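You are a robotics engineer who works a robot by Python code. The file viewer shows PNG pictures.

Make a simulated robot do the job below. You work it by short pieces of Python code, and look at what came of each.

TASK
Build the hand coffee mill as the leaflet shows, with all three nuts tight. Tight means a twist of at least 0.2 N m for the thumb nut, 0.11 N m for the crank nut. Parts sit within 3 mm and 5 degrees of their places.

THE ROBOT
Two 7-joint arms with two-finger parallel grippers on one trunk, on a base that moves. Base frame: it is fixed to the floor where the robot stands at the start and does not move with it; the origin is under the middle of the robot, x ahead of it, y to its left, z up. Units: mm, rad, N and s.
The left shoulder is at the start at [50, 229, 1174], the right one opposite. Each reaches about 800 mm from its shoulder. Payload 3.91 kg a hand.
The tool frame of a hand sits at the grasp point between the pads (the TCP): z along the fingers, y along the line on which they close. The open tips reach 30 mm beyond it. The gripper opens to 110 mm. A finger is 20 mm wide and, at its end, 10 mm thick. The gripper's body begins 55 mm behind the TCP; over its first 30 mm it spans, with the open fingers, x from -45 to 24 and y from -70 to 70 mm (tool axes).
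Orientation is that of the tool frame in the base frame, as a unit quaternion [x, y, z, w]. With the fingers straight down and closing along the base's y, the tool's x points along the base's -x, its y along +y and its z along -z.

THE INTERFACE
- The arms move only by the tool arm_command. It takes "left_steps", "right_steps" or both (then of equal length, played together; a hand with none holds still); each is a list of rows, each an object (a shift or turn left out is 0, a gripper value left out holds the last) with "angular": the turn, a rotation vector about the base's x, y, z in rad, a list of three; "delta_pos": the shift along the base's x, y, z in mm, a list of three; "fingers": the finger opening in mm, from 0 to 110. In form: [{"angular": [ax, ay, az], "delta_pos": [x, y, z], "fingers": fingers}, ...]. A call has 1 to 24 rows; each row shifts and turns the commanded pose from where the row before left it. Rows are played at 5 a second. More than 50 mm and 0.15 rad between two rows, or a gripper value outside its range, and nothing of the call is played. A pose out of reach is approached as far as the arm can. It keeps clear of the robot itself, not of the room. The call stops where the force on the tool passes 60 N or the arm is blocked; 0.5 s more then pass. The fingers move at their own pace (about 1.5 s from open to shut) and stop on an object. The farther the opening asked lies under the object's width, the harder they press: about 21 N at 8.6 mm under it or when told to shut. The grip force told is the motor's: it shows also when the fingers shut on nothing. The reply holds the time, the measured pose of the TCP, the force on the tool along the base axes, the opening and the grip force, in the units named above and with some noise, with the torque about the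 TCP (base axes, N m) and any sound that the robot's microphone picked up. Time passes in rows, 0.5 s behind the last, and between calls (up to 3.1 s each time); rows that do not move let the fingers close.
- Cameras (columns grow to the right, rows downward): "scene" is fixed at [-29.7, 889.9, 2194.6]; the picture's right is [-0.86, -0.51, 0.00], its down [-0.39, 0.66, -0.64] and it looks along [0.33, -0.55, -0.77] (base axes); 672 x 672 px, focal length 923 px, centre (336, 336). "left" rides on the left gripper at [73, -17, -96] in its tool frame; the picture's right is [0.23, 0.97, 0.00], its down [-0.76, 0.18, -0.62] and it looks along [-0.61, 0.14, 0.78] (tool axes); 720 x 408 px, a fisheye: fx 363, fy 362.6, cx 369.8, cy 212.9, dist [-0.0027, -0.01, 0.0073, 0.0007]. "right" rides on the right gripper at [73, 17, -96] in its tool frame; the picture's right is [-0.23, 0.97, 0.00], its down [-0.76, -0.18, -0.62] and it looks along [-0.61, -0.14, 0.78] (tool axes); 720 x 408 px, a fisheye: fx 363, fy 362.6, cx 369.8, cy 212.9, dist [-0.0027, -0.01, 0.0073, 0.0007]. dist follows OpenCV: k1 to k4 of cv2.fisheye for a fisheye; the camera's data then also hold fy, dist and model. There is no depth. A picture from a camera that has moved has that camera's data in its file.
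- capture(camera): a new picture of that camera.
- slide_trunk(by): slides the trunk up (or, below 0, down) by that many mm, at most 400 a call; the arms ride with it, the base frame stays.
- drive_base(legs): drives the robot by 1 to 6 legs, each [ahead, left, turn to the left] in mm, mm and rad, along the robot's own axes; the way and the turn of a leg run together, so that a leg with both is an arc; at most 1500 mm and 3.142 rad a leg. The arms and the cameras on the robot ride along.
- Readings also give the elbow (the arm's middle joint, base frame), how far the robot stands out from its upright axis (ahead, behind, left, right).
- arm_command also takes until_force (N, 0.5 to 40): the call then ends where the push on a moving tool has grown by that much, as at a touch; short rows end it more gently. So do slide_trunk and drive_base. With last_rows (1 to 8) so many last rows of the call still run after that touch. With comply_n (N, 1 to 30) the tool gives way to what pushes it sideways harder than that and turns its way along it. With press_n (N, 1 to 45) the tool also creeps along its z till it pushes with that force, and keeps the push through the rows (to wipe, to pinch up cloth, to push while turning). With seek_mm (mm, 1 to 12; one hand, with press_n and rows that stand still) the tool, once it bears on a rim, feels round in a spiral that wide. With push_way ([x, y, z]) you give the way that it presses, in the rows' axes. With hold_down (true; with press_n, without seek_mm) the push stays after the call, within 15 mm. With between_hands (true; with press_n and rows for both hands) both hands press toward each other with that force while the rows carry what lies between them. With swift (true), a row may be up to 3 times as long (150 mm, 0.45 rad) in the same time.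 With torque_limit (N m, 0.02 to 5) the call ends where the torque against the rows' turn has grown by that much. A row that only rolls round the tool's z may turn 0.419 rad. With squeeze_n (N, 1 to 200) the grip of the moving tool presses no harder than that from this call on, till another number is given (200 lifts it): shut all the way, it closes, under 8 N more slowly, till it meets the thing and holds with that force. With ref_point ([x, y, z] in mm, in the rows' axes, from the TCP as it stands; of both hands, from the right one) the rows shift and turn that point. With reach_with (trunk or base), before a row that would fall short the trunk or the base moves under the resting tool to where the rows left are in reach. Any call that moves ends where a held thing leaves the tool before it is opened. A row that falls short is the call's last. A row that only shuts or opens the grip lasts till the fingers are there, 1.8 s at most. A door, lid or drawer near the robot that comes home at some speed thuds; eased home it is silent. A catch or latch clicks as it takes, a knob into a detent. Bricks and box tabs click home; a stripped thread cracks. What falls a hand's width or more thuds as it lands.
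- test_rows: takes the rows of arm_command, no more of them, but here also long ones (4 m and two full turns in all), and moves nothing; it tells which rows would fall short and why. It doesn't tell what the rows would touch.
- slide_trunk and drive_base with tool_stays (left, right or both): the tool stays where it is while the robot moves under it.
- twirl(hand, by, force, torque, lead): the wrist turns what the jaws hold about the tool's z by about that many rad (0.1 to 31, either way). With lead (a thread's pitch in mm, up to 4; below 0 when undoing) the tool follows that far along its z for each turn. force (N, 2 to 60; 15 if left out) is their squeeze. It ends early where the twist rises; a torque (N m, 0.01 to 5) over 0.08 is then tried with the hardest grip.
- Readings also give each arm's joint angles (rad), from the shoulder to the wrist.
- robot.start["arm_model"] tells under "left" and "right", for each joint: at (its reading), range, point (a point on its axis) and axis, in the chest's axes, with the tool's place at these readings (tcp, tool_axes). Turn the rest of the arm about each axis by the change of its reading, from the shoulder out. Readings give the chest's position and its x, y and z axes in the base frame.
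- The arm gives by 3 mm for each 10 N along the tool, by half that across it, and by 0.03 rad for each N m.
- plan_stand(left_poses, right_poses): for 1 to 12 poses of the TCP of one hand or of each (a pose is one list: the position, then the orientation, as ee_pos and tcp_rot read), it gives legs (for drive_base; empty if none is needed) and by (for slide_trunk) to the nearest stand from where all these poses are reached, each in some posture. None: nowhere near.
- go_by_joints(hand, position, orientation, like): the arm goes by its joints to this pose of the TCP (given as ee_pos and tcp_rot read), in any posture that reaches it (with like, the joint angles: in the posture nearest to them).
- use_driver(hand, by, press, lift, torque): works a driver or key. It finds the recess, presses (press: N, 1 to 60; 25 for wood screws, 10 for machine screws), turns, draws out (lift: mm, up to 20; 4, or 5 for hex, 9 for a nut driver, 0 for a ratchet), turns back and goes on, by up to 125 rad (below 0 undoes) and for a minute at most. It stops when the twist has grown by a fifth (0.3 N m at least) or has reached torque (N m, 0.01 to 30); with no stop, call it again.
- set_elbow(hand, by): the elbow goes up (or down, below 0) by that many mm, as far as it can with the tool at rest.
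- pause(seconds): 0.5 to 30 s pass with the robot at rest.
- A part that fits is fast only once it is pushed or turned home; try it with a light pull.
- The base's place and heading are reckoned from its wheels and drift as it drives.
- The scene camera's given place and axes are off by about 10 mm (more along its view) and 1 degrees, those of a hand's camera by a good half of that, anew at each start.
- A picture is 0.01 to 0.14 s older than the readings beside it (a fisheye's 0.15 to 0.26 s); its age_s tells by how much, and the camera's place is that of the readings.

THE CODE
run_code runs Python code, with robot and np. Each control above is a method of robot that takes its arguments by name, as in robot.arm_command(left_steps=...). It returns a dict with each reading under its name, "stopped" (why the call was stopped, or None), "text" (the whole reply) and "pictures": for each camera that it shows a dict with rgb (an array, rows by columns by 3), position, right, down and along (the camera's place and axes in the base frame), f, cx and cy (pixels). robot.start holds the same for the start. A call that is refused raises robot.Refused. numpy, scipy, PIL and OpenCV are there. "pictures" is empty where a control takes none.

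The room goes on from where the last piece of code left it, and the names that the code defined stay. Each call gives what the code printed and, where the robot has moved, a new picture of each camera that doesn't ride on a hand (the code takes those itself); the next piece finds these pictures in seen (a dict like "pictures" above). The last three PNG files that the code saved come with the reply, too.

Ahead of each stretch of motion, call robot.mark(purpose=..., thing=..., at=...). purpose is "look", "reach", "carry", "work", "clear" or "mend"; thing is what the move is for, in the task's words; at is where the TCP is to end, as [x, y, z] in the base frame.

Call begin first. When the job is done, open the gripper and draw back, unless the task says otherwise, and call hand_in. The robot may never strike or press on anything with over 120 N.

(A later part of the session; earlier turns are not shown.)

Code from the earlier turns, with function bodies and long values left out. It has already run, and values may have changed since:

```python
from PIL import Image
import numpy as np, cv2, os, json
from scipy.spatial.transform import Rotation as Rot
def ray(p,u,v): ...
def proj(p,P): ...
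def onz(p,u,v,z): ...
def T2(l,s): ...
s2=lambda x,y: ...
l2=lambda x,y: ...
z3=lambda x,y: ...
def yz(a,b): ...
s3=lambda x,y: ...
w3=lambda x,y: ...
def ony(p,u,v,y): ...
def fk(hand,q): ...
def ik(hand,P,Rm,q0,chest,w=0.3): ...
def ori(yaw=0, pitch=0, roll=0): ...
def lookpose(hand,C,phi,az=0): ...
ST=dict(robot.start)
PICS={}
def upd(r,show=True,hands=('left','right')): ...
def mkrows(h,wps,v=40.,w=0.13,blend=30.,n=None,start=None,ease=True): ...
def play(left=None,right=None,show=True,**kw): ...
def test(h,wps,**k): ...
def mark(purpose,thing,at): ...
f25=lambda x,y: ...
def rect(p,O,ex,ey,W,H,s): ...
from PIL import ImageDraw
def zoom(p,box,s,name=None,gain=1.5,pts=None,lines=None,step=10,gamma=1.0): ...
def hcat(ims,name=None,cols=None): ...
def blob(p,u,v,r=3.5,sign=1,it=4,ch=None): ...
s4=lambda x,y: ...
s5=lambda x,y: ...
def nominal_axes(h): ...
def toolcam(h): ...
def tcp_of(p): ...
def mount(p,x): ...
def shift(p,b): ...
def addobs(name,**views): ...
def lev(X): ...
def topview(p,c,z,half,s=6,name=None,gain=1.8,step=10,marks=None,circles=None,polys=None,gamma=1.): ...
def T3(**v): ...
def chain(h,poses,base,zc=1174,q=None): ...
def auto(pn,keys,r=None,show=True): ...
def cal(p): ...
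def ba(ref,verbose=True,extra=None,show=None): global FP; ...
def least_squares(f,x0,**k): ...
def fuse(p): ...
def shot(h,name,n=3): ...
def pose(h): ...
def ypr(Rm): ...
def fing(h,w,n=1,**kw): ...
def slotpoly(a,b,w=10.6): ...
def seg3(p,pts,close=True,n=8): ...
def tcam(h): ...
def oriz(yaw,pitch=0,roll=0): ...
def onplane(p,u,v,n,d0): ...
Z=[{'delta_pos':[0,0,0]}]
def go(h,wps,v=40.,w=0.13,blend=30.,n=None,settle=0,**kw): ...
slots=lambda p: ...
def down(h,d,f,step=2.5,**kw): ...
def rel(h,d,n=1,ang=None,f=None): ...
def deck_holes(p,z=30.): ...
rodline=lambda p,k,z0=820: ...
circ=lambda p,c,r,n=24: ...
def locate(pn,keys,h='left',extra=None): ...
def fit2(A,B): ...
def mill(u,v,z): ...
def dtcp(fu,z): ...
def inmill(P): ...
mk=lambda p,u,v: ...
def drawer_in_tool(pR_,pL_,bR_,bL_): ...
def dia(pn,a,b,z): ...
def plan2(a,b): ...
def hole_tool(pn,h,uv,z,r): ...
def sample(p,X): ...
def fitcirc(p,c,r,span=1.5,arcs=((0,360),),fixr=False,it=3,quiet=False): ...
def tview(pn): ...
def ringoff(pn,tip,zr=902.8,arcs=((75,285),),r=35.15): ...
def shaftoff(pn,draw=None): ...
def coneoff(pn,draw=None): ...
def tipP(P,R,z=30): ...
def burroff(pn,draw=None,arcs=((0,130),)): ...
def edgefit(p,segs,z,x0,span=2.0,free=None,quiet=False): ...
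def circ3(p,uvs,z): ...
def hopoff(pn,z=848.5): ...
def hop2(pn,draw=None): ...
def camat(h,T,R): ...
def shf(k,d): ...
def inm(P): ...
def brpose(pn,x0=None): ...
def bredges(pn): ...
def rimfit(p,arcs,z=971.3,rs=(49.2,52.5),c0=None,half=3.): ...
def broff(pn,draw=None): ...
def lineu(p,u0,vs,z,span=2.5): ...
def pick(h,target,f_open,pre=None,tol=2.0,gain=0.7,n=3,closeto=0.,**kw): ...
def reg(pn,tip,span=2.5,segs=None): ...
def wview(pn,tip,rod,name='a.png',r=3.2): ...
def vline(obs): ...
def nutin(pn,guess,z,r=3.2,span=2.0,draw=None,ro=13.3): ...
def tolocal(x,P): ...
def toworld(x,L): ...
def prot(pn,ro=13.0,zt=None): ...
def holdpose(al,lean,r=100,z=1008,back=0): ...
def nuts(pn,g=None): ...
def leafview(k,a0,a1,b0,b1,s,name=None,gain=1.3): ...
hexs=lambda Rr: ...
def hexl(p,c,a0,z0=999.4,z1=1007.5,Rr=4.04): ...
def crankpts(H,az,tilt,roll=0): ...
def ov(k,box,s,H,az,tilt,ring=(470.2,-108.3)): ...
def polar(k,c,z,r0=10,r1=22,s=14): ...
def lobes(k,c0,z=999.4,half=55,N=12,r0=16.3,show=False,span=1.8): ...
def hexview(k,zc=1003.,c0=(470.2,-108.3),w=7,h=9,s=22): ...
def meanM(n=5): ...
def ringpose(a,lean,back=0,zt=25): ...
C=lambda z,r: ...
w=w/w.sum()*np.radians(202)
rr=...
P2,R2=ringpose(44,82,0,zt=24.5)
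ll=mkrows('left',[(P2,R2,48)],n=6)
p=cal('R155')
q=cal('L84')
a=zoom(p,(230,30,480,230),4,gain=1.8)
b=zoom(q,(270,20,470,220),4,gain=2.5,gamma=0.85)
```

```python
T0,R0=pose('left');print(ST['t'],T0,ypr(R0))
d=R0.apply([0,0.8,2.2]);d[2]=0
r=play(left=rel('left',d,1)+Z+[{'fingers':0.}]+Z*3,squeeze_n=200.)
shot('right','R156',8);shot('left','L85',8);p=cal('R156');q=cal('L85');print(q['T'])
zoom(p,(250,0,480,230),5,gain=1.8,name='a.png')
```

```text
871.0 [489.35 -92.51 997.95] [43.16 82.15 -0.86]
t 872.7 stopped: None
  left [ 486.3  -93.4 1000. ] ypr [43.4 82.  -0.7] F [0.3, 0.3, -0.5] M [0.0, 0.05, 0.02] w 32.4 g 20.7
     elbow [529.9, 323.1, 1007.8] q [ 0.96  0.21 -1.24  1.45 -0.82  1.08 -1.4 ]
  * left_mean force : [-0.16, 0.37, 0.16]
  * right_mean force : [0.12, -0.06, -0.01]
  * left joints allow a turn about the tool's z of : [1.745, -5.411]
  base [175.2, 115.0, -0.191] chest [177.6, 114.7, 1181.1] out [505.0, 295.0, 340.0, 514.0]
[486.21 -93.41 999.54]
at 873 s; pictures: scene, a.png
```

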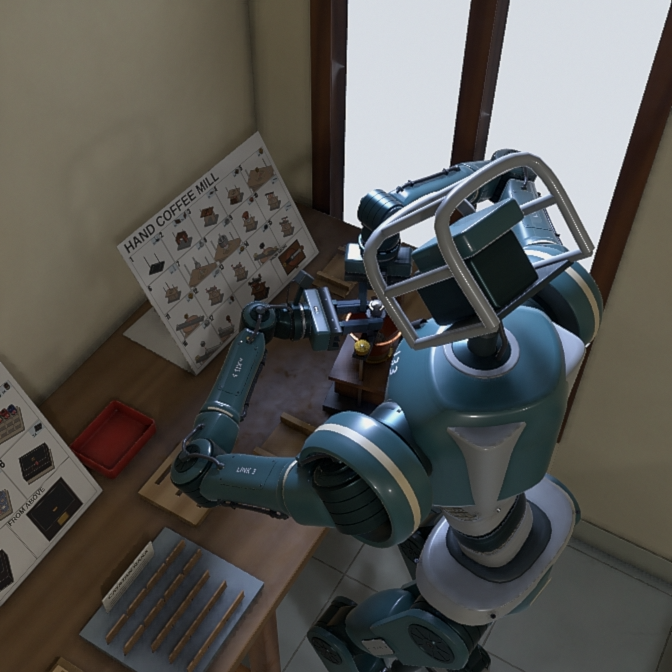

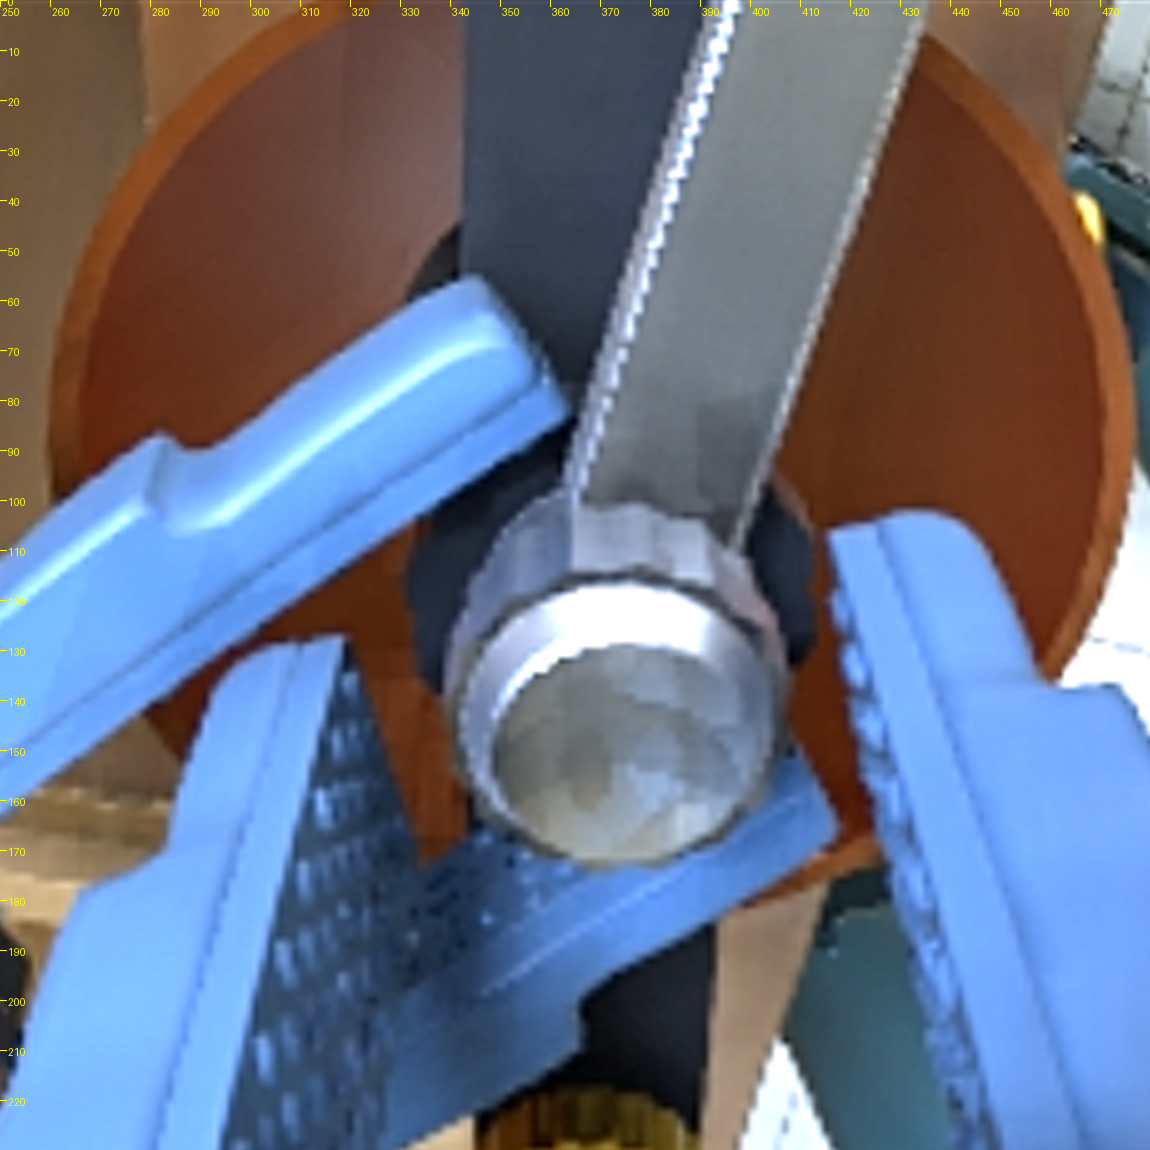

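```python
def crankaz(k,c0,az0,s0=16,s1=50,z=1007.0):
    p=cal(k);x=edgefit(p,[((s0,6.2),(s1,6.2)),((s1,-6.2),(s0,-6.2))],z,[c0[0],c0[1],np.radians(az0)],span=2.0,quiet=True);return round(float(np.degrees(x[2])),1)
p=cal('R156');ct,rt=fitcirc(p,np.r_[p['T'][:2],1024.8],8.9,span=2.5);print(p['T'],'nut-TCP',ct-p['T'],'crank az',crankaz('R156',ct,-94),crankaz('R154',ct,-94))
mark('work','crank nut',[470,-109,1042])
d=np.clip((ct-p['T'])*[1,1,0],-1.5,1.5)*0.7+[0,0,-0.8]
r=play(right=[{'delta_pos':list(d)},{'fingers':0.}]+Z*2)
rows=rel('right',[0,0,-0.35],20,ang=[0,0,np.radians(-125)])
print(robot.test_rows(right_steps=rows)['text'])
r=play(right=rows+Z*2,torque_limit=0.18)
print(ST['left_contact_force'],ST['left_moment'],ST['left_grip_width'])
shot('right','R157',8);shot('left','L86',8);p=cal('R157')
zoom(p,(230,0,520,260),4,gain=1.8,name='a.png');zoom(cal('L86'),(220,0,470,220),4.5,gain=2.5,gamma=.85,name='b.png')
```

```text
circle [ 469.48 -109.53 1024.8 ] r 8.82 n 90 med 0.14
[ 469.92 -108.48 1043.51] nut-TCP [ -0.44  -1.05 -18.71] crank az -93.9 -94.1
t 873.9 stopped: None
  right [ 469.9 -108.1 1042.1] ypr [114.9  -0.1   0.3] F [-1.2, -1.4, 0.5] M [-0.05, 0.05, -0.01] w 23.4 g 20.9
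     elbow [357.6, -378.6, 1162.6] q [ 1.47  0.84 -1.26  2.27  1.68 -1.79 -0.77]
  * left_mean force : [0.4, 0.32, 0.3]
  * right_mean force : [-0.44, -0.3, 0.13]
  * right joints allow a turn about the tool's z of : [3.84, -2.094]
  base [175.2, 115.0, -0.191] chest [177.5, 114.7, 1181.1] out [505.0, 295.0, 340.0, 514.0]
every row is in reach
t 876.0 stopped: stopped in row 5 (right hand): the torque grew by the amount asked; the commanded pose is now the measured one
  right [ 469.7 -108.6 1042.1] ypr [87.6 -0.2  0.3] F [-0.5, 0.4, 1.2] M [-0.02, -0.03, -0.04] w 22.6 g 20.9
     elbow [355.4, -378.6, 1165.7] q [ 1.48  0.85 -1.27  2.27  1.68 -1.79 -0.3 ]
  * right joints allow a turn about the tool's z of : [3.316, -2.618]
  * stopped in row 5 (right hand) : the torque grew by the amount asked; the commanded pose is now the measured one
  base [175.1, 115.0, -0.191] chest [177.5, 114.7, 1181.1] out [506.0, 295.0, 340.0, 515.0]
[-0.1, 0.9, 1.2] [0.01, 0.02, 0.02] 30.9
at 876 s; pictures: scene, a.png, b.png
```

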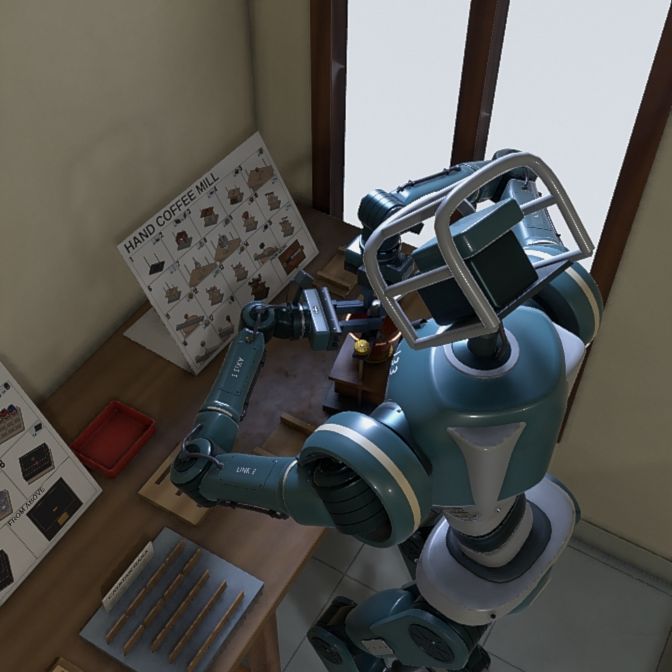

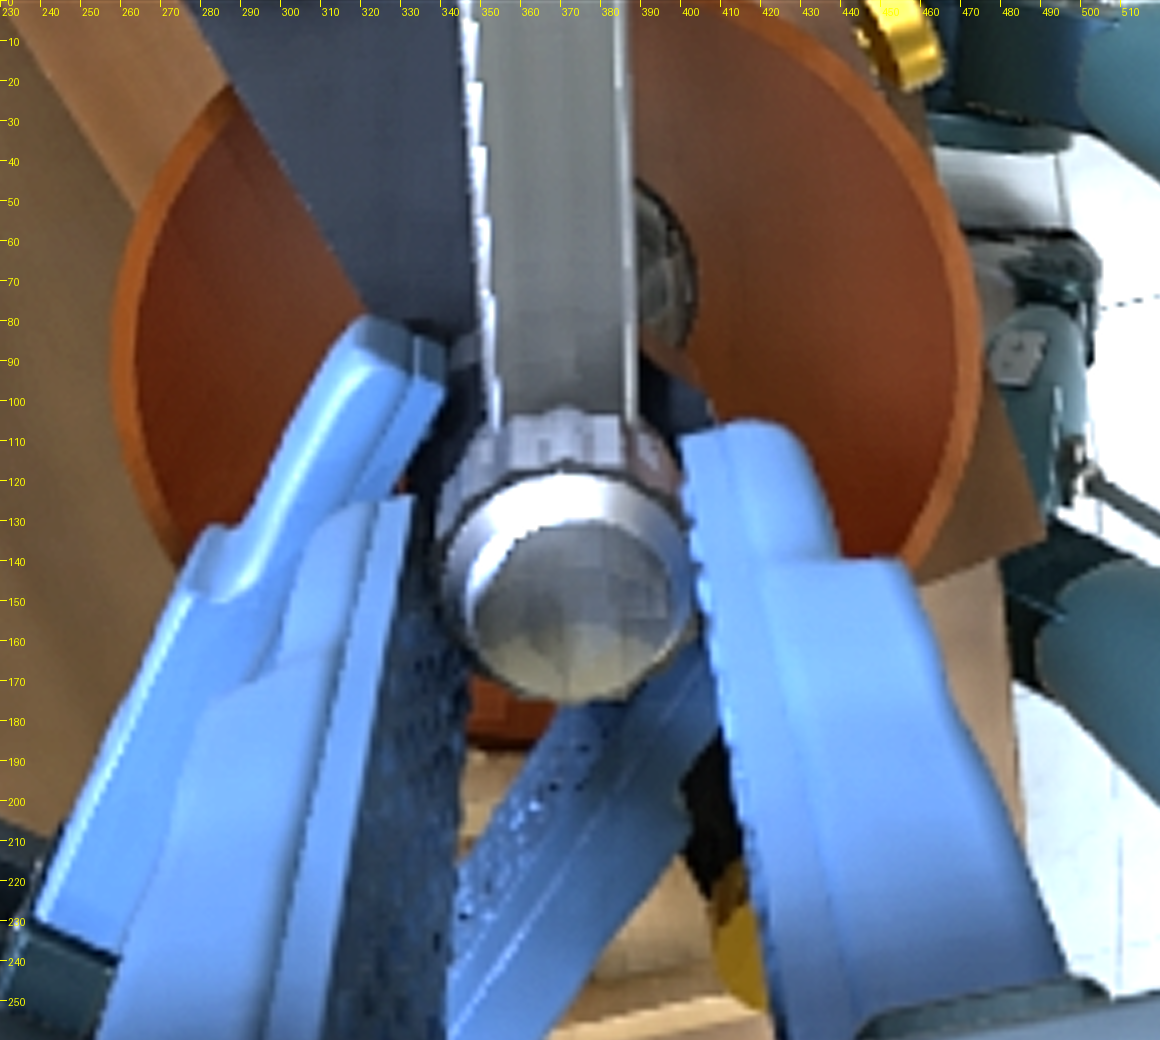

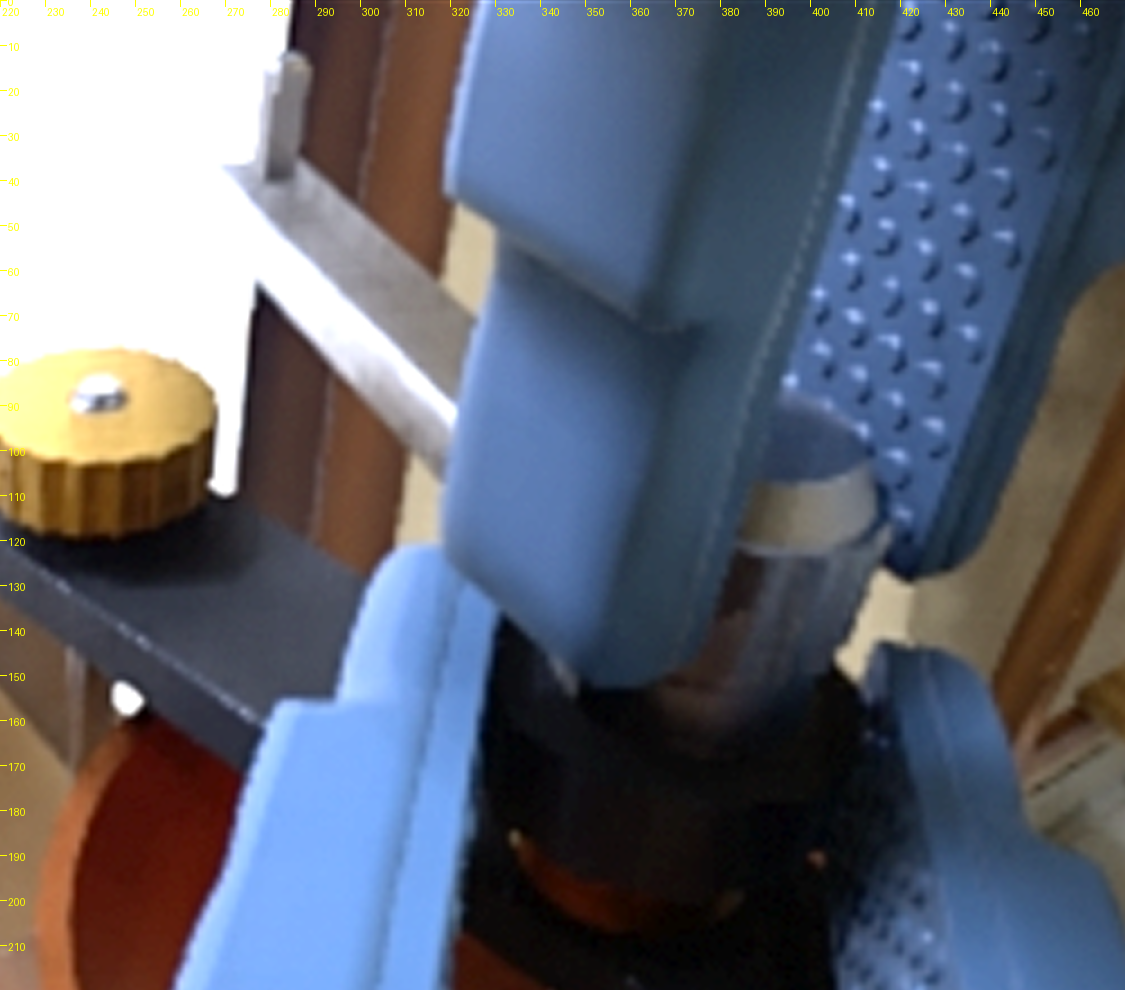

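```python
print('crank az',crankaz('R157',[469.5,-109.5],-105),lobes('R157',[469.6,-109.4],half=45))
for i in range(5):
    r=play(right=rel('right',[0,0,0],3,ang=[0,0,-0.025]),show=False)
    m=[r['right_moment'][2]];ml=[r['left_moment'][2]]
    print(i,r['stopped'],'yaw %.1f'%ypr(Rot.from_quat(r['right_tcp_rot']))[0],'Mz',m,'left Mz',ml,'FL',r['left_contact_force'],'w',r['right_grip_width'],r['left_grip_width'],r.get('heard'))
    if m[0]>0.17: break
meanM(3)
shot('right','R158',8);shot('left','L87',8)
print('crank az',crankaz('R158',[469.5,-109.5],-106))
hcat([zoom(PICS[k],(300,60,450,200),5,gain=1.8) for k in ('R157','R158')],'a.png')
```

```text
crank az -102.1 (0.1, 0.15, 0.28, array([ 470.4, -109.9]))
0 None yaw 86.7 Mz [0.06] left Mz [-0.05] FL [-0.3, 0.7, 0.9] w 22.6 30.9 None
1 None yaw 85.4 Mz [0.09] left Mz [-0.08] FL [0.3, 0.0, 0.4] w 22.6 30.9 None
2 None yaw 84.0 Mz [0.08] left Mz [-0.05] FL [0.6, 0.0, 0.4] w 22.6 30.9 None
3 None yaw 82.6 Mz [0.05] left Mz [-0.09] FL [-0.4, -0.9, 0.8] w 22.6 30.9 None
4 None yaw 80.9 Mz [0.09] left Mz [-0.08] FL [1.2, 0.1, -0.2] w 22.6 30.9 None
Mz [0.03 0.07 0.04] mean [-0.02  0.01  0.05] F [ 0.2  -0.09 -0.05] | left M [-0.02 -0.01 -0.05] F [ 0.03 -0.05  0.19]
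crank az -106.2
at 882 s; pictures: scene, a.png
```

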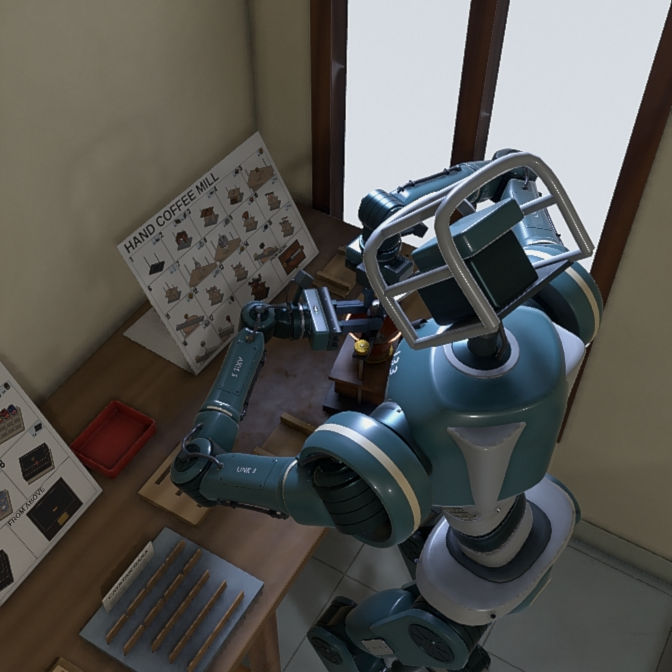

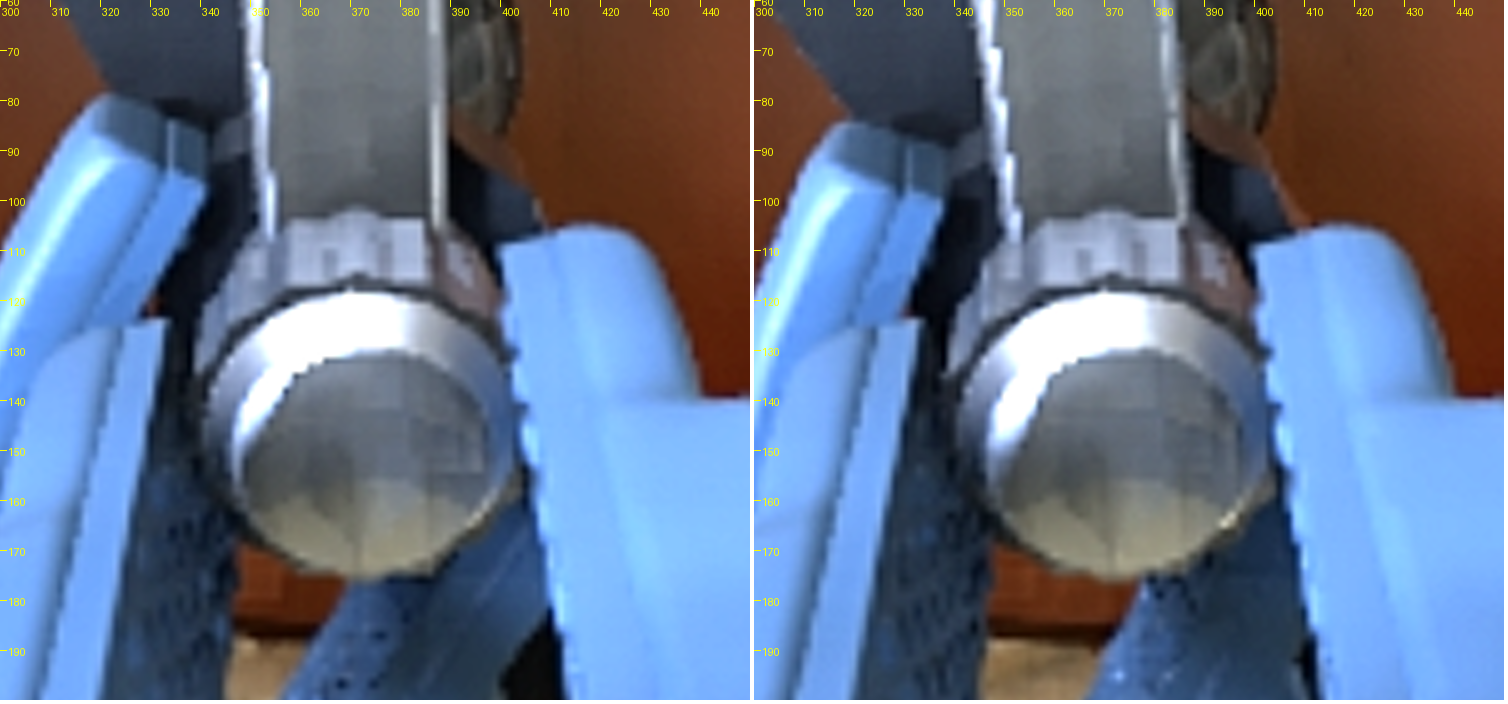

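```python
shot('right','R159',16)
hcat([zoom(PICS[k],(380,35,415,115),11,gain=2.6,step=5) for k in ('R157','R158','R159')],'a.png')
hcat([zoom(PICS[k],(220,0,470,240),3.5,gain=3,gamma=.8) for k in ('L86','L87')],'b.png')
for k in ('L85','L86','L87'):
    q=cal(k);print(k,proj(q,np.array([470,-109,930.])))
```

```text
L85 [338.75 261.82]
L86 [337.15 258.7 ]
L87 [337.12 258.67]
at 882 s; pictures: a.png, b.png
```

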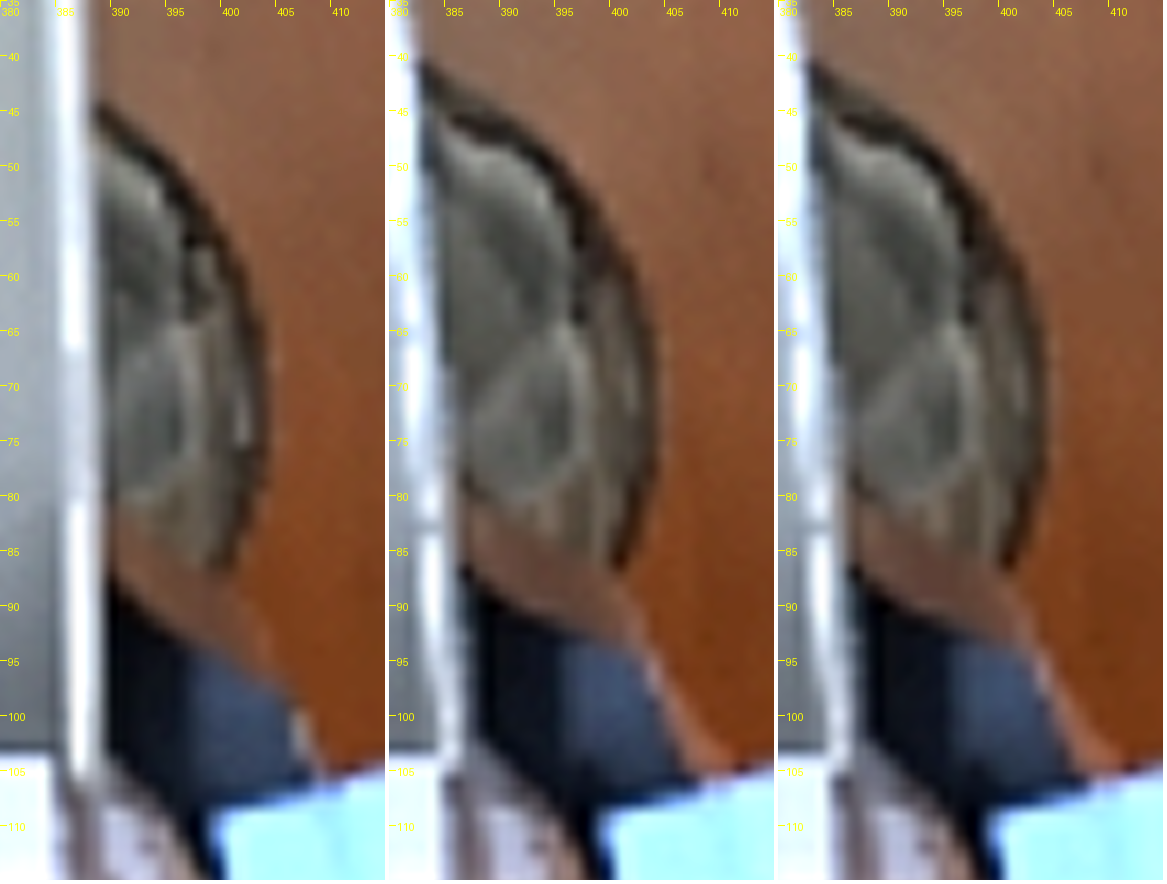

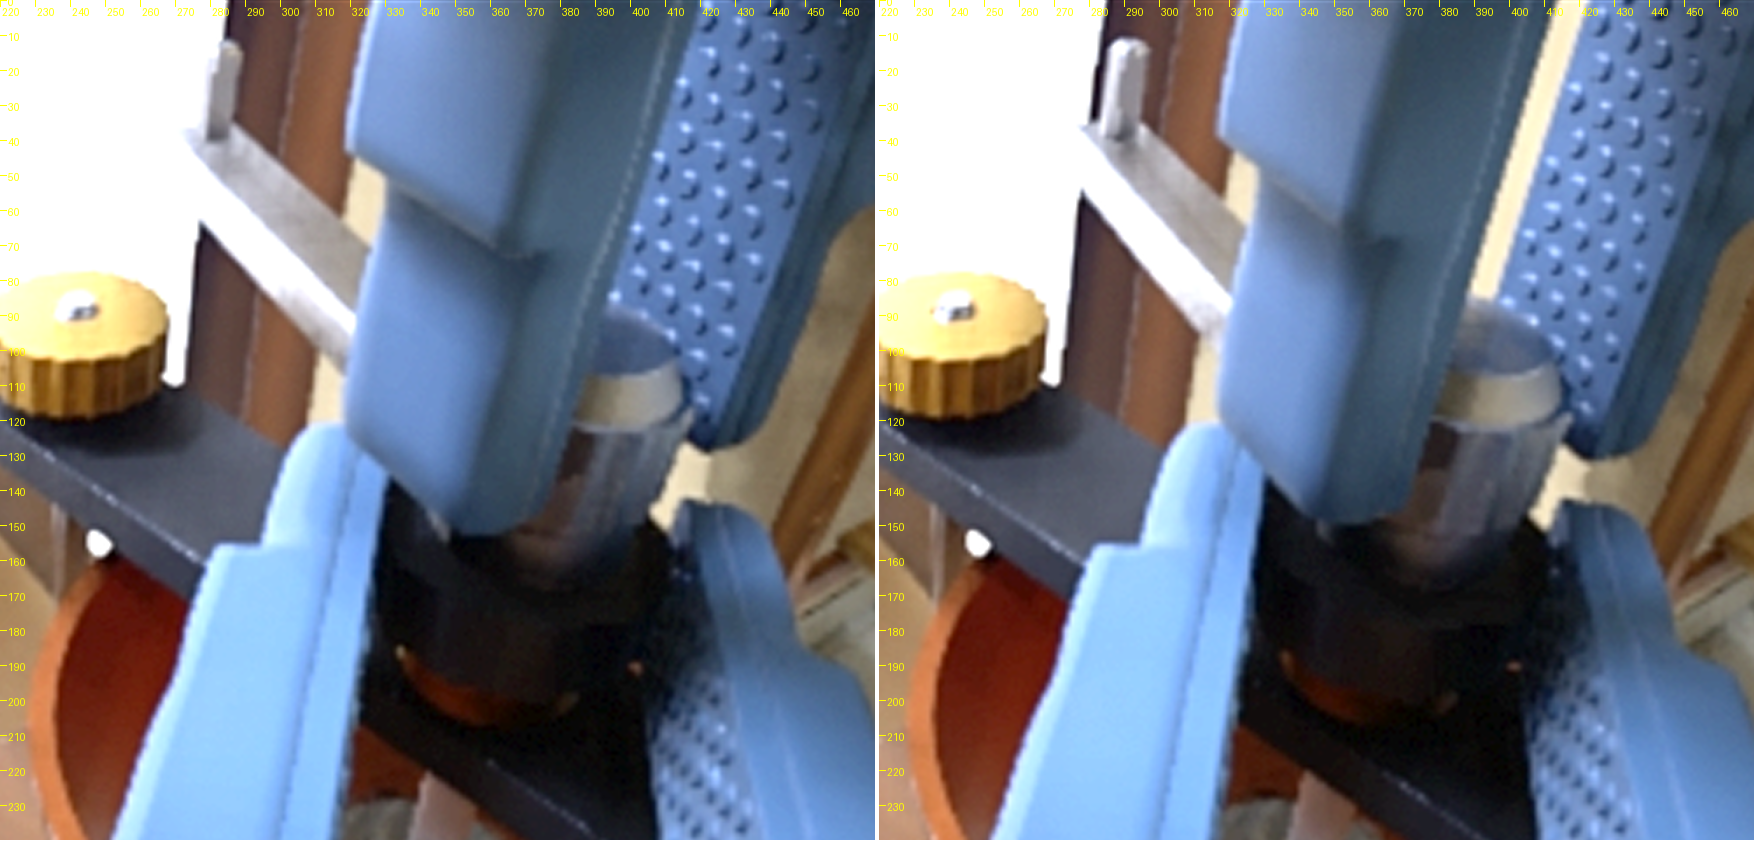

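```python
ims=[]
for k in ('R134','R138','R149','R152','R157','R159'):
    im=topview(PICS[k],(463,-108.7),925,(15,24),s=13,gain=2.8,step=10);ImageDraw.Draw(im).text((30,20),k+' yaw %.0f'%ypr(PICS[k]['R'])[0],fill='lime');ims.append(im)
hcat(ims,'a.png',cols=3)
def pinfoot(k,u,v,c=(469.6,-109.4),r=98.5):
    o,d=ray(cal(k),u,v);a=d[:2]@d[:2];b=(o[:2]-c)@d[:2];cc=(o[:2]-c)@(o[:2]-c)-r*r
    t=(-b+np.sqrt(b*b-a*cc))/a;X=o+t*d;return X.round(1),round(float(np.degrees(np.arctan2(X[1]-c[1],X[0]-c[0]))),1)
hcat([zoom(PICS[k],(245,0,310,70),7,gain=1.8) for k in ('L83','L85','L86','L87')],'b.png')
```

```text
at 882 s; pictures: a.png, b.png
```

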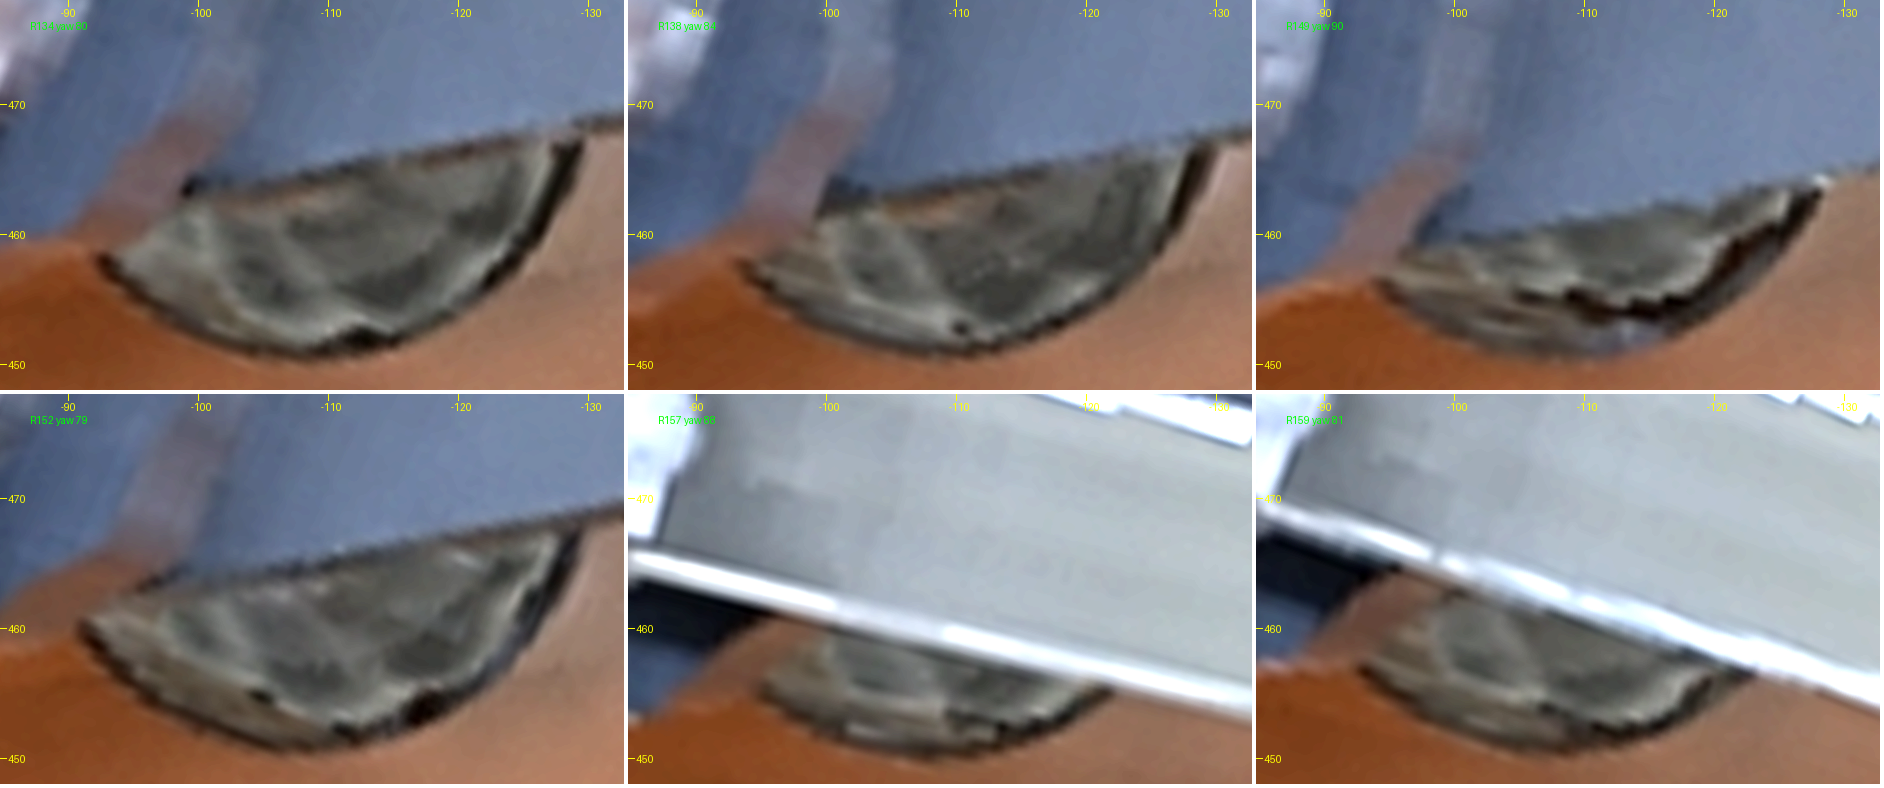

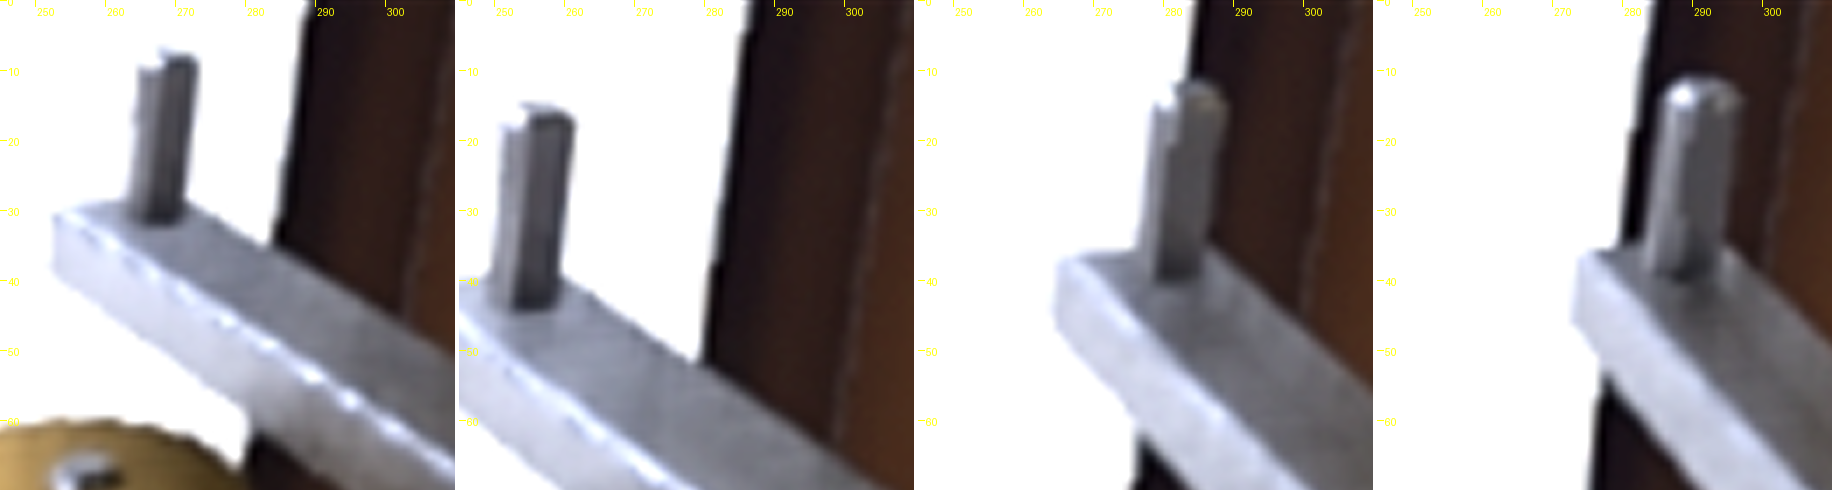

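```python
for k,uv in (('L83',(267.3,30.3)),('L85',(255.7,42)),('L86',(282,38)),('L87',(288.7,38))):
    print(k,pinfoot(k,*uv),cal(k)['T'])
shot('left','L88',16);q=cal('L88')
print(onz(q,242,88.5,994.6))
zoom(q,(320,80,430,215),8,gain=4,gamma=.75,name='a.png',lines=[])
```

```text
L83 (array([ 462.4, -207.6, 1005.4]), -94.2) [ 509.7  -68.  1004.1]
L85 (array([ 461.8, -207.6, 1005.7]), -94.5) [486.21 -93.41 999.54]
L86 (array([ 445.7, -205. , 1005. ]), -104.0) [486.53 -91.9  999.01]
L87 (array([ 441.3, -203.7, 1004.9]), -106.7) [486.6  -91.91 999.04]
[ 483.46 -179.59  994.6 ]
at 882 s; pictures: a.png
```

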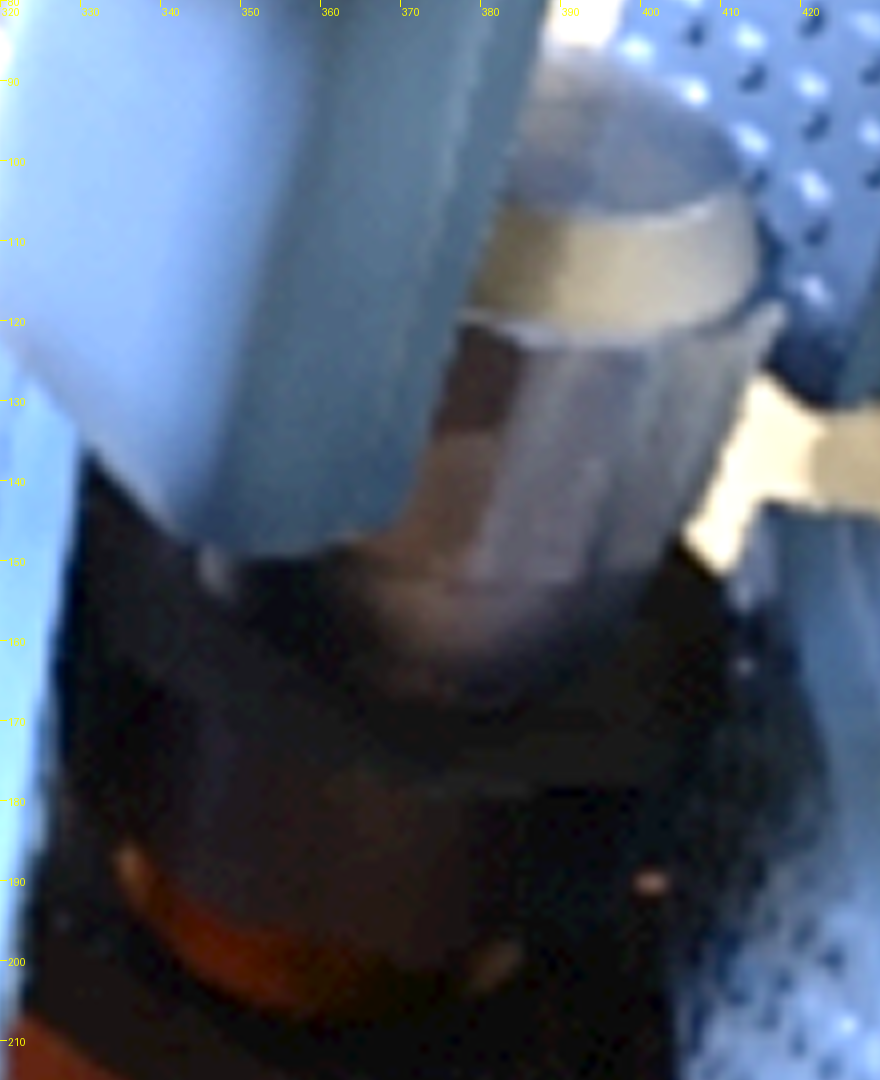

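```python
r=play(left=rel('left',[0,0,-2.6],3)+Z*3,right=rel('right',[0,0,-2.0],3)+Z*3)
shot('right','R160',8)
def step(a,n=3):
    r=play(right=rel('right',[0,0,0],n,ang=[0,0,a]),show=False)
    print('yaw %.1f'%ypr(Rot.from_quat(r['right_tcp_rot']))[0],'Mz',r['right_moment'][2],'left Mz',r['left_moment'][2],'Fz R/L',r['right_contact_force'][2],r['left_contact_force'][2],'z',r['right_ee_pos'][2],r['left_ee_pos'][2],'w',r['right_grip_width'],r['left_grip_width'],r['stopped'],r.get('heard'));return r['right_moment'][2]
for i in range(5):
    if step(-0.025)>0.2: break
meanM(3)
shot('right','R161',8);shot('left','L89',8)
hcat([zoom(PICS[k],(335,35,420,180),6,gain=2.2,step=10) for k in ('R160','R161')],'a.png')
```

```text
t 882.9 stopped: None
  left [486.1 -91.7 998.8] ypr [42.6 82.2 -1.2] F [0.9, 0.3, 3.5] M [-0.04, -0.01, -0.05] w 30.9 g 21.3
     elbow [529.8, 324.8, 1012.2] q [ 0.96  0.2  -1.24  1.45 -0.82  1.1  -1.41]
  right [ 469.5 -108.2 1041.9] ypr [80.9 -0.1  0.2] F [0.5, -0.3, 8.7] M [-0.04, 0.06, 0.04] w 22.6 g 20.4
     elbow [351.1, -378.9, 1167.5] q [ 1.48  0.85 -1.27  2.27  1.68 -1.78 -0.18]
  * left_mean force : [0.44, -0.01, 4.39]
  * right_mean force : [-0.25, -0.35, 5.53]
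  * left joints allow a turn about the tool's z of : [1.745, -5.411]
  * right joints allow a turn about the tool's z of : [3.142, -2.793]
  base [175.2, 115.0, -0.191] chest [177.1, 115.0, 1181.2] out [507.0, 295.0, 340.0, 515.0]
yaw 79.6 Mz 0.14 left Mz -0.11 Fz R/L 4.9 4.5 z 1042.0 998.8 w 22.6 30.9 None None
yaw 78.4 Mz 0.12 left Mz -0.03 Fz R/L 4.9 2.9 z 1042.0 998.8 w 22.6 30.9 None None
yaw 76.8 Mz 0.07 left Mz -0.09 Fz R/L 4.8 5.2 z 1041.7 998.8 w 22.6 30.9 None None
yaw 75.3 Mz 0.06 left Mz -0.08 Fz R/L 1.9 5.2 z 1041.7 998.8 w 22.6 30.9 None None
yaw 73.7 Mz 0.12 left Mz -0.05 Fz R/L 4.6 4.3 z 1041.6 998.7 w 22.6 30.9 None None
Mz [0.08 0.04 0.04] mean [0.01 0.01 0.05] F [-0.03 -0.5   4.86] | left M [-0.06  0.05 -0.06] F [-0.08  1.66  3.88]
at 889 s; pictures: scene, a.png
```

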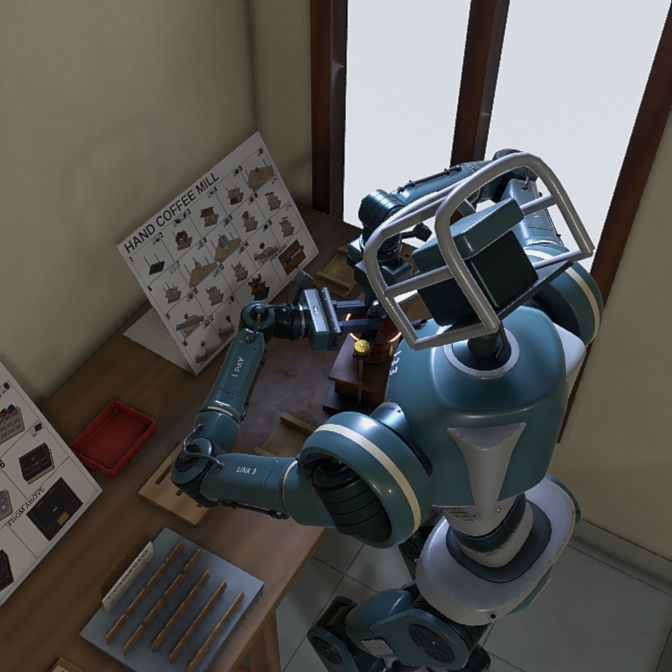

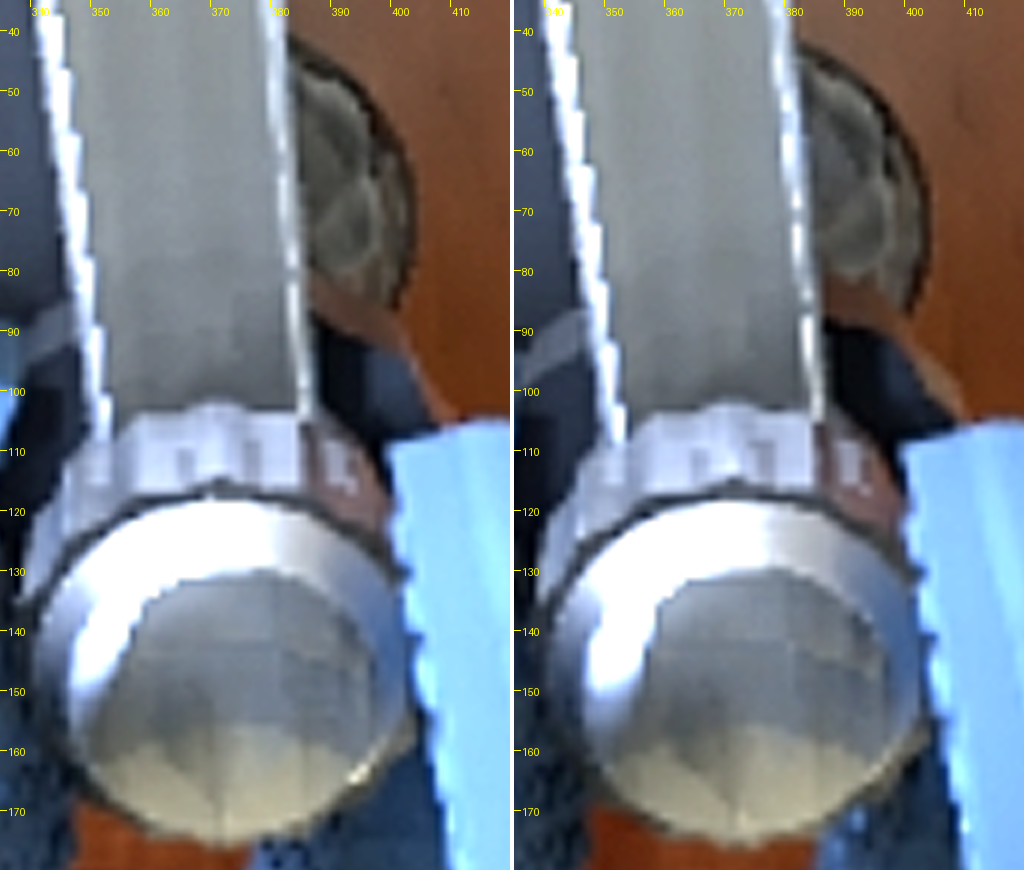

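```python
mark('work','crank nut',[469.5,-108.3,1041.5])
r=play(left=Z*10,press_n=22.,push_way=[0,0,-1],hold_down=True)
print(ST['right_contact_force'],ST['right_ee_pos'])
shot('left','L90',8)
hcat([zoom(PICS[k],(300,100,440,230),6,gain=3.5,gamma=.8) for k in ('L89','L90')],'a.png')
```

```text
t 891.1 stopped: None
  left [486.3 -92.4 998.4] ypr [40.9 83.6 -2.7] F [-0.6, 3.3, 22.8] M [-0.26, 0.37, -0.01] w 30.8 g 21.3
     elbow [526.9, 321.5, 1005.3] q [ 0.94  0.2  -1.23  1.43 -0.8   1.1  -1.43]
  * left_mean force : [-0.24, 2.53, 19.76]
  * left_still pressing with : 22
  * right_mean force : [0.42, -1.16, 4.22]
  * left joints allow a turn about the tool's z of : [1.745, -5.411]
  base [175.2, 115.0, -0.191] chest [177.1, 114.5, 1180.4] out [506.0, 295.0, 339.0, 515.0]
[1.0, -2.0, 4.8] [468.7, -109.8, 1041.5]
at 891 s; pictures: scene, a.png
```

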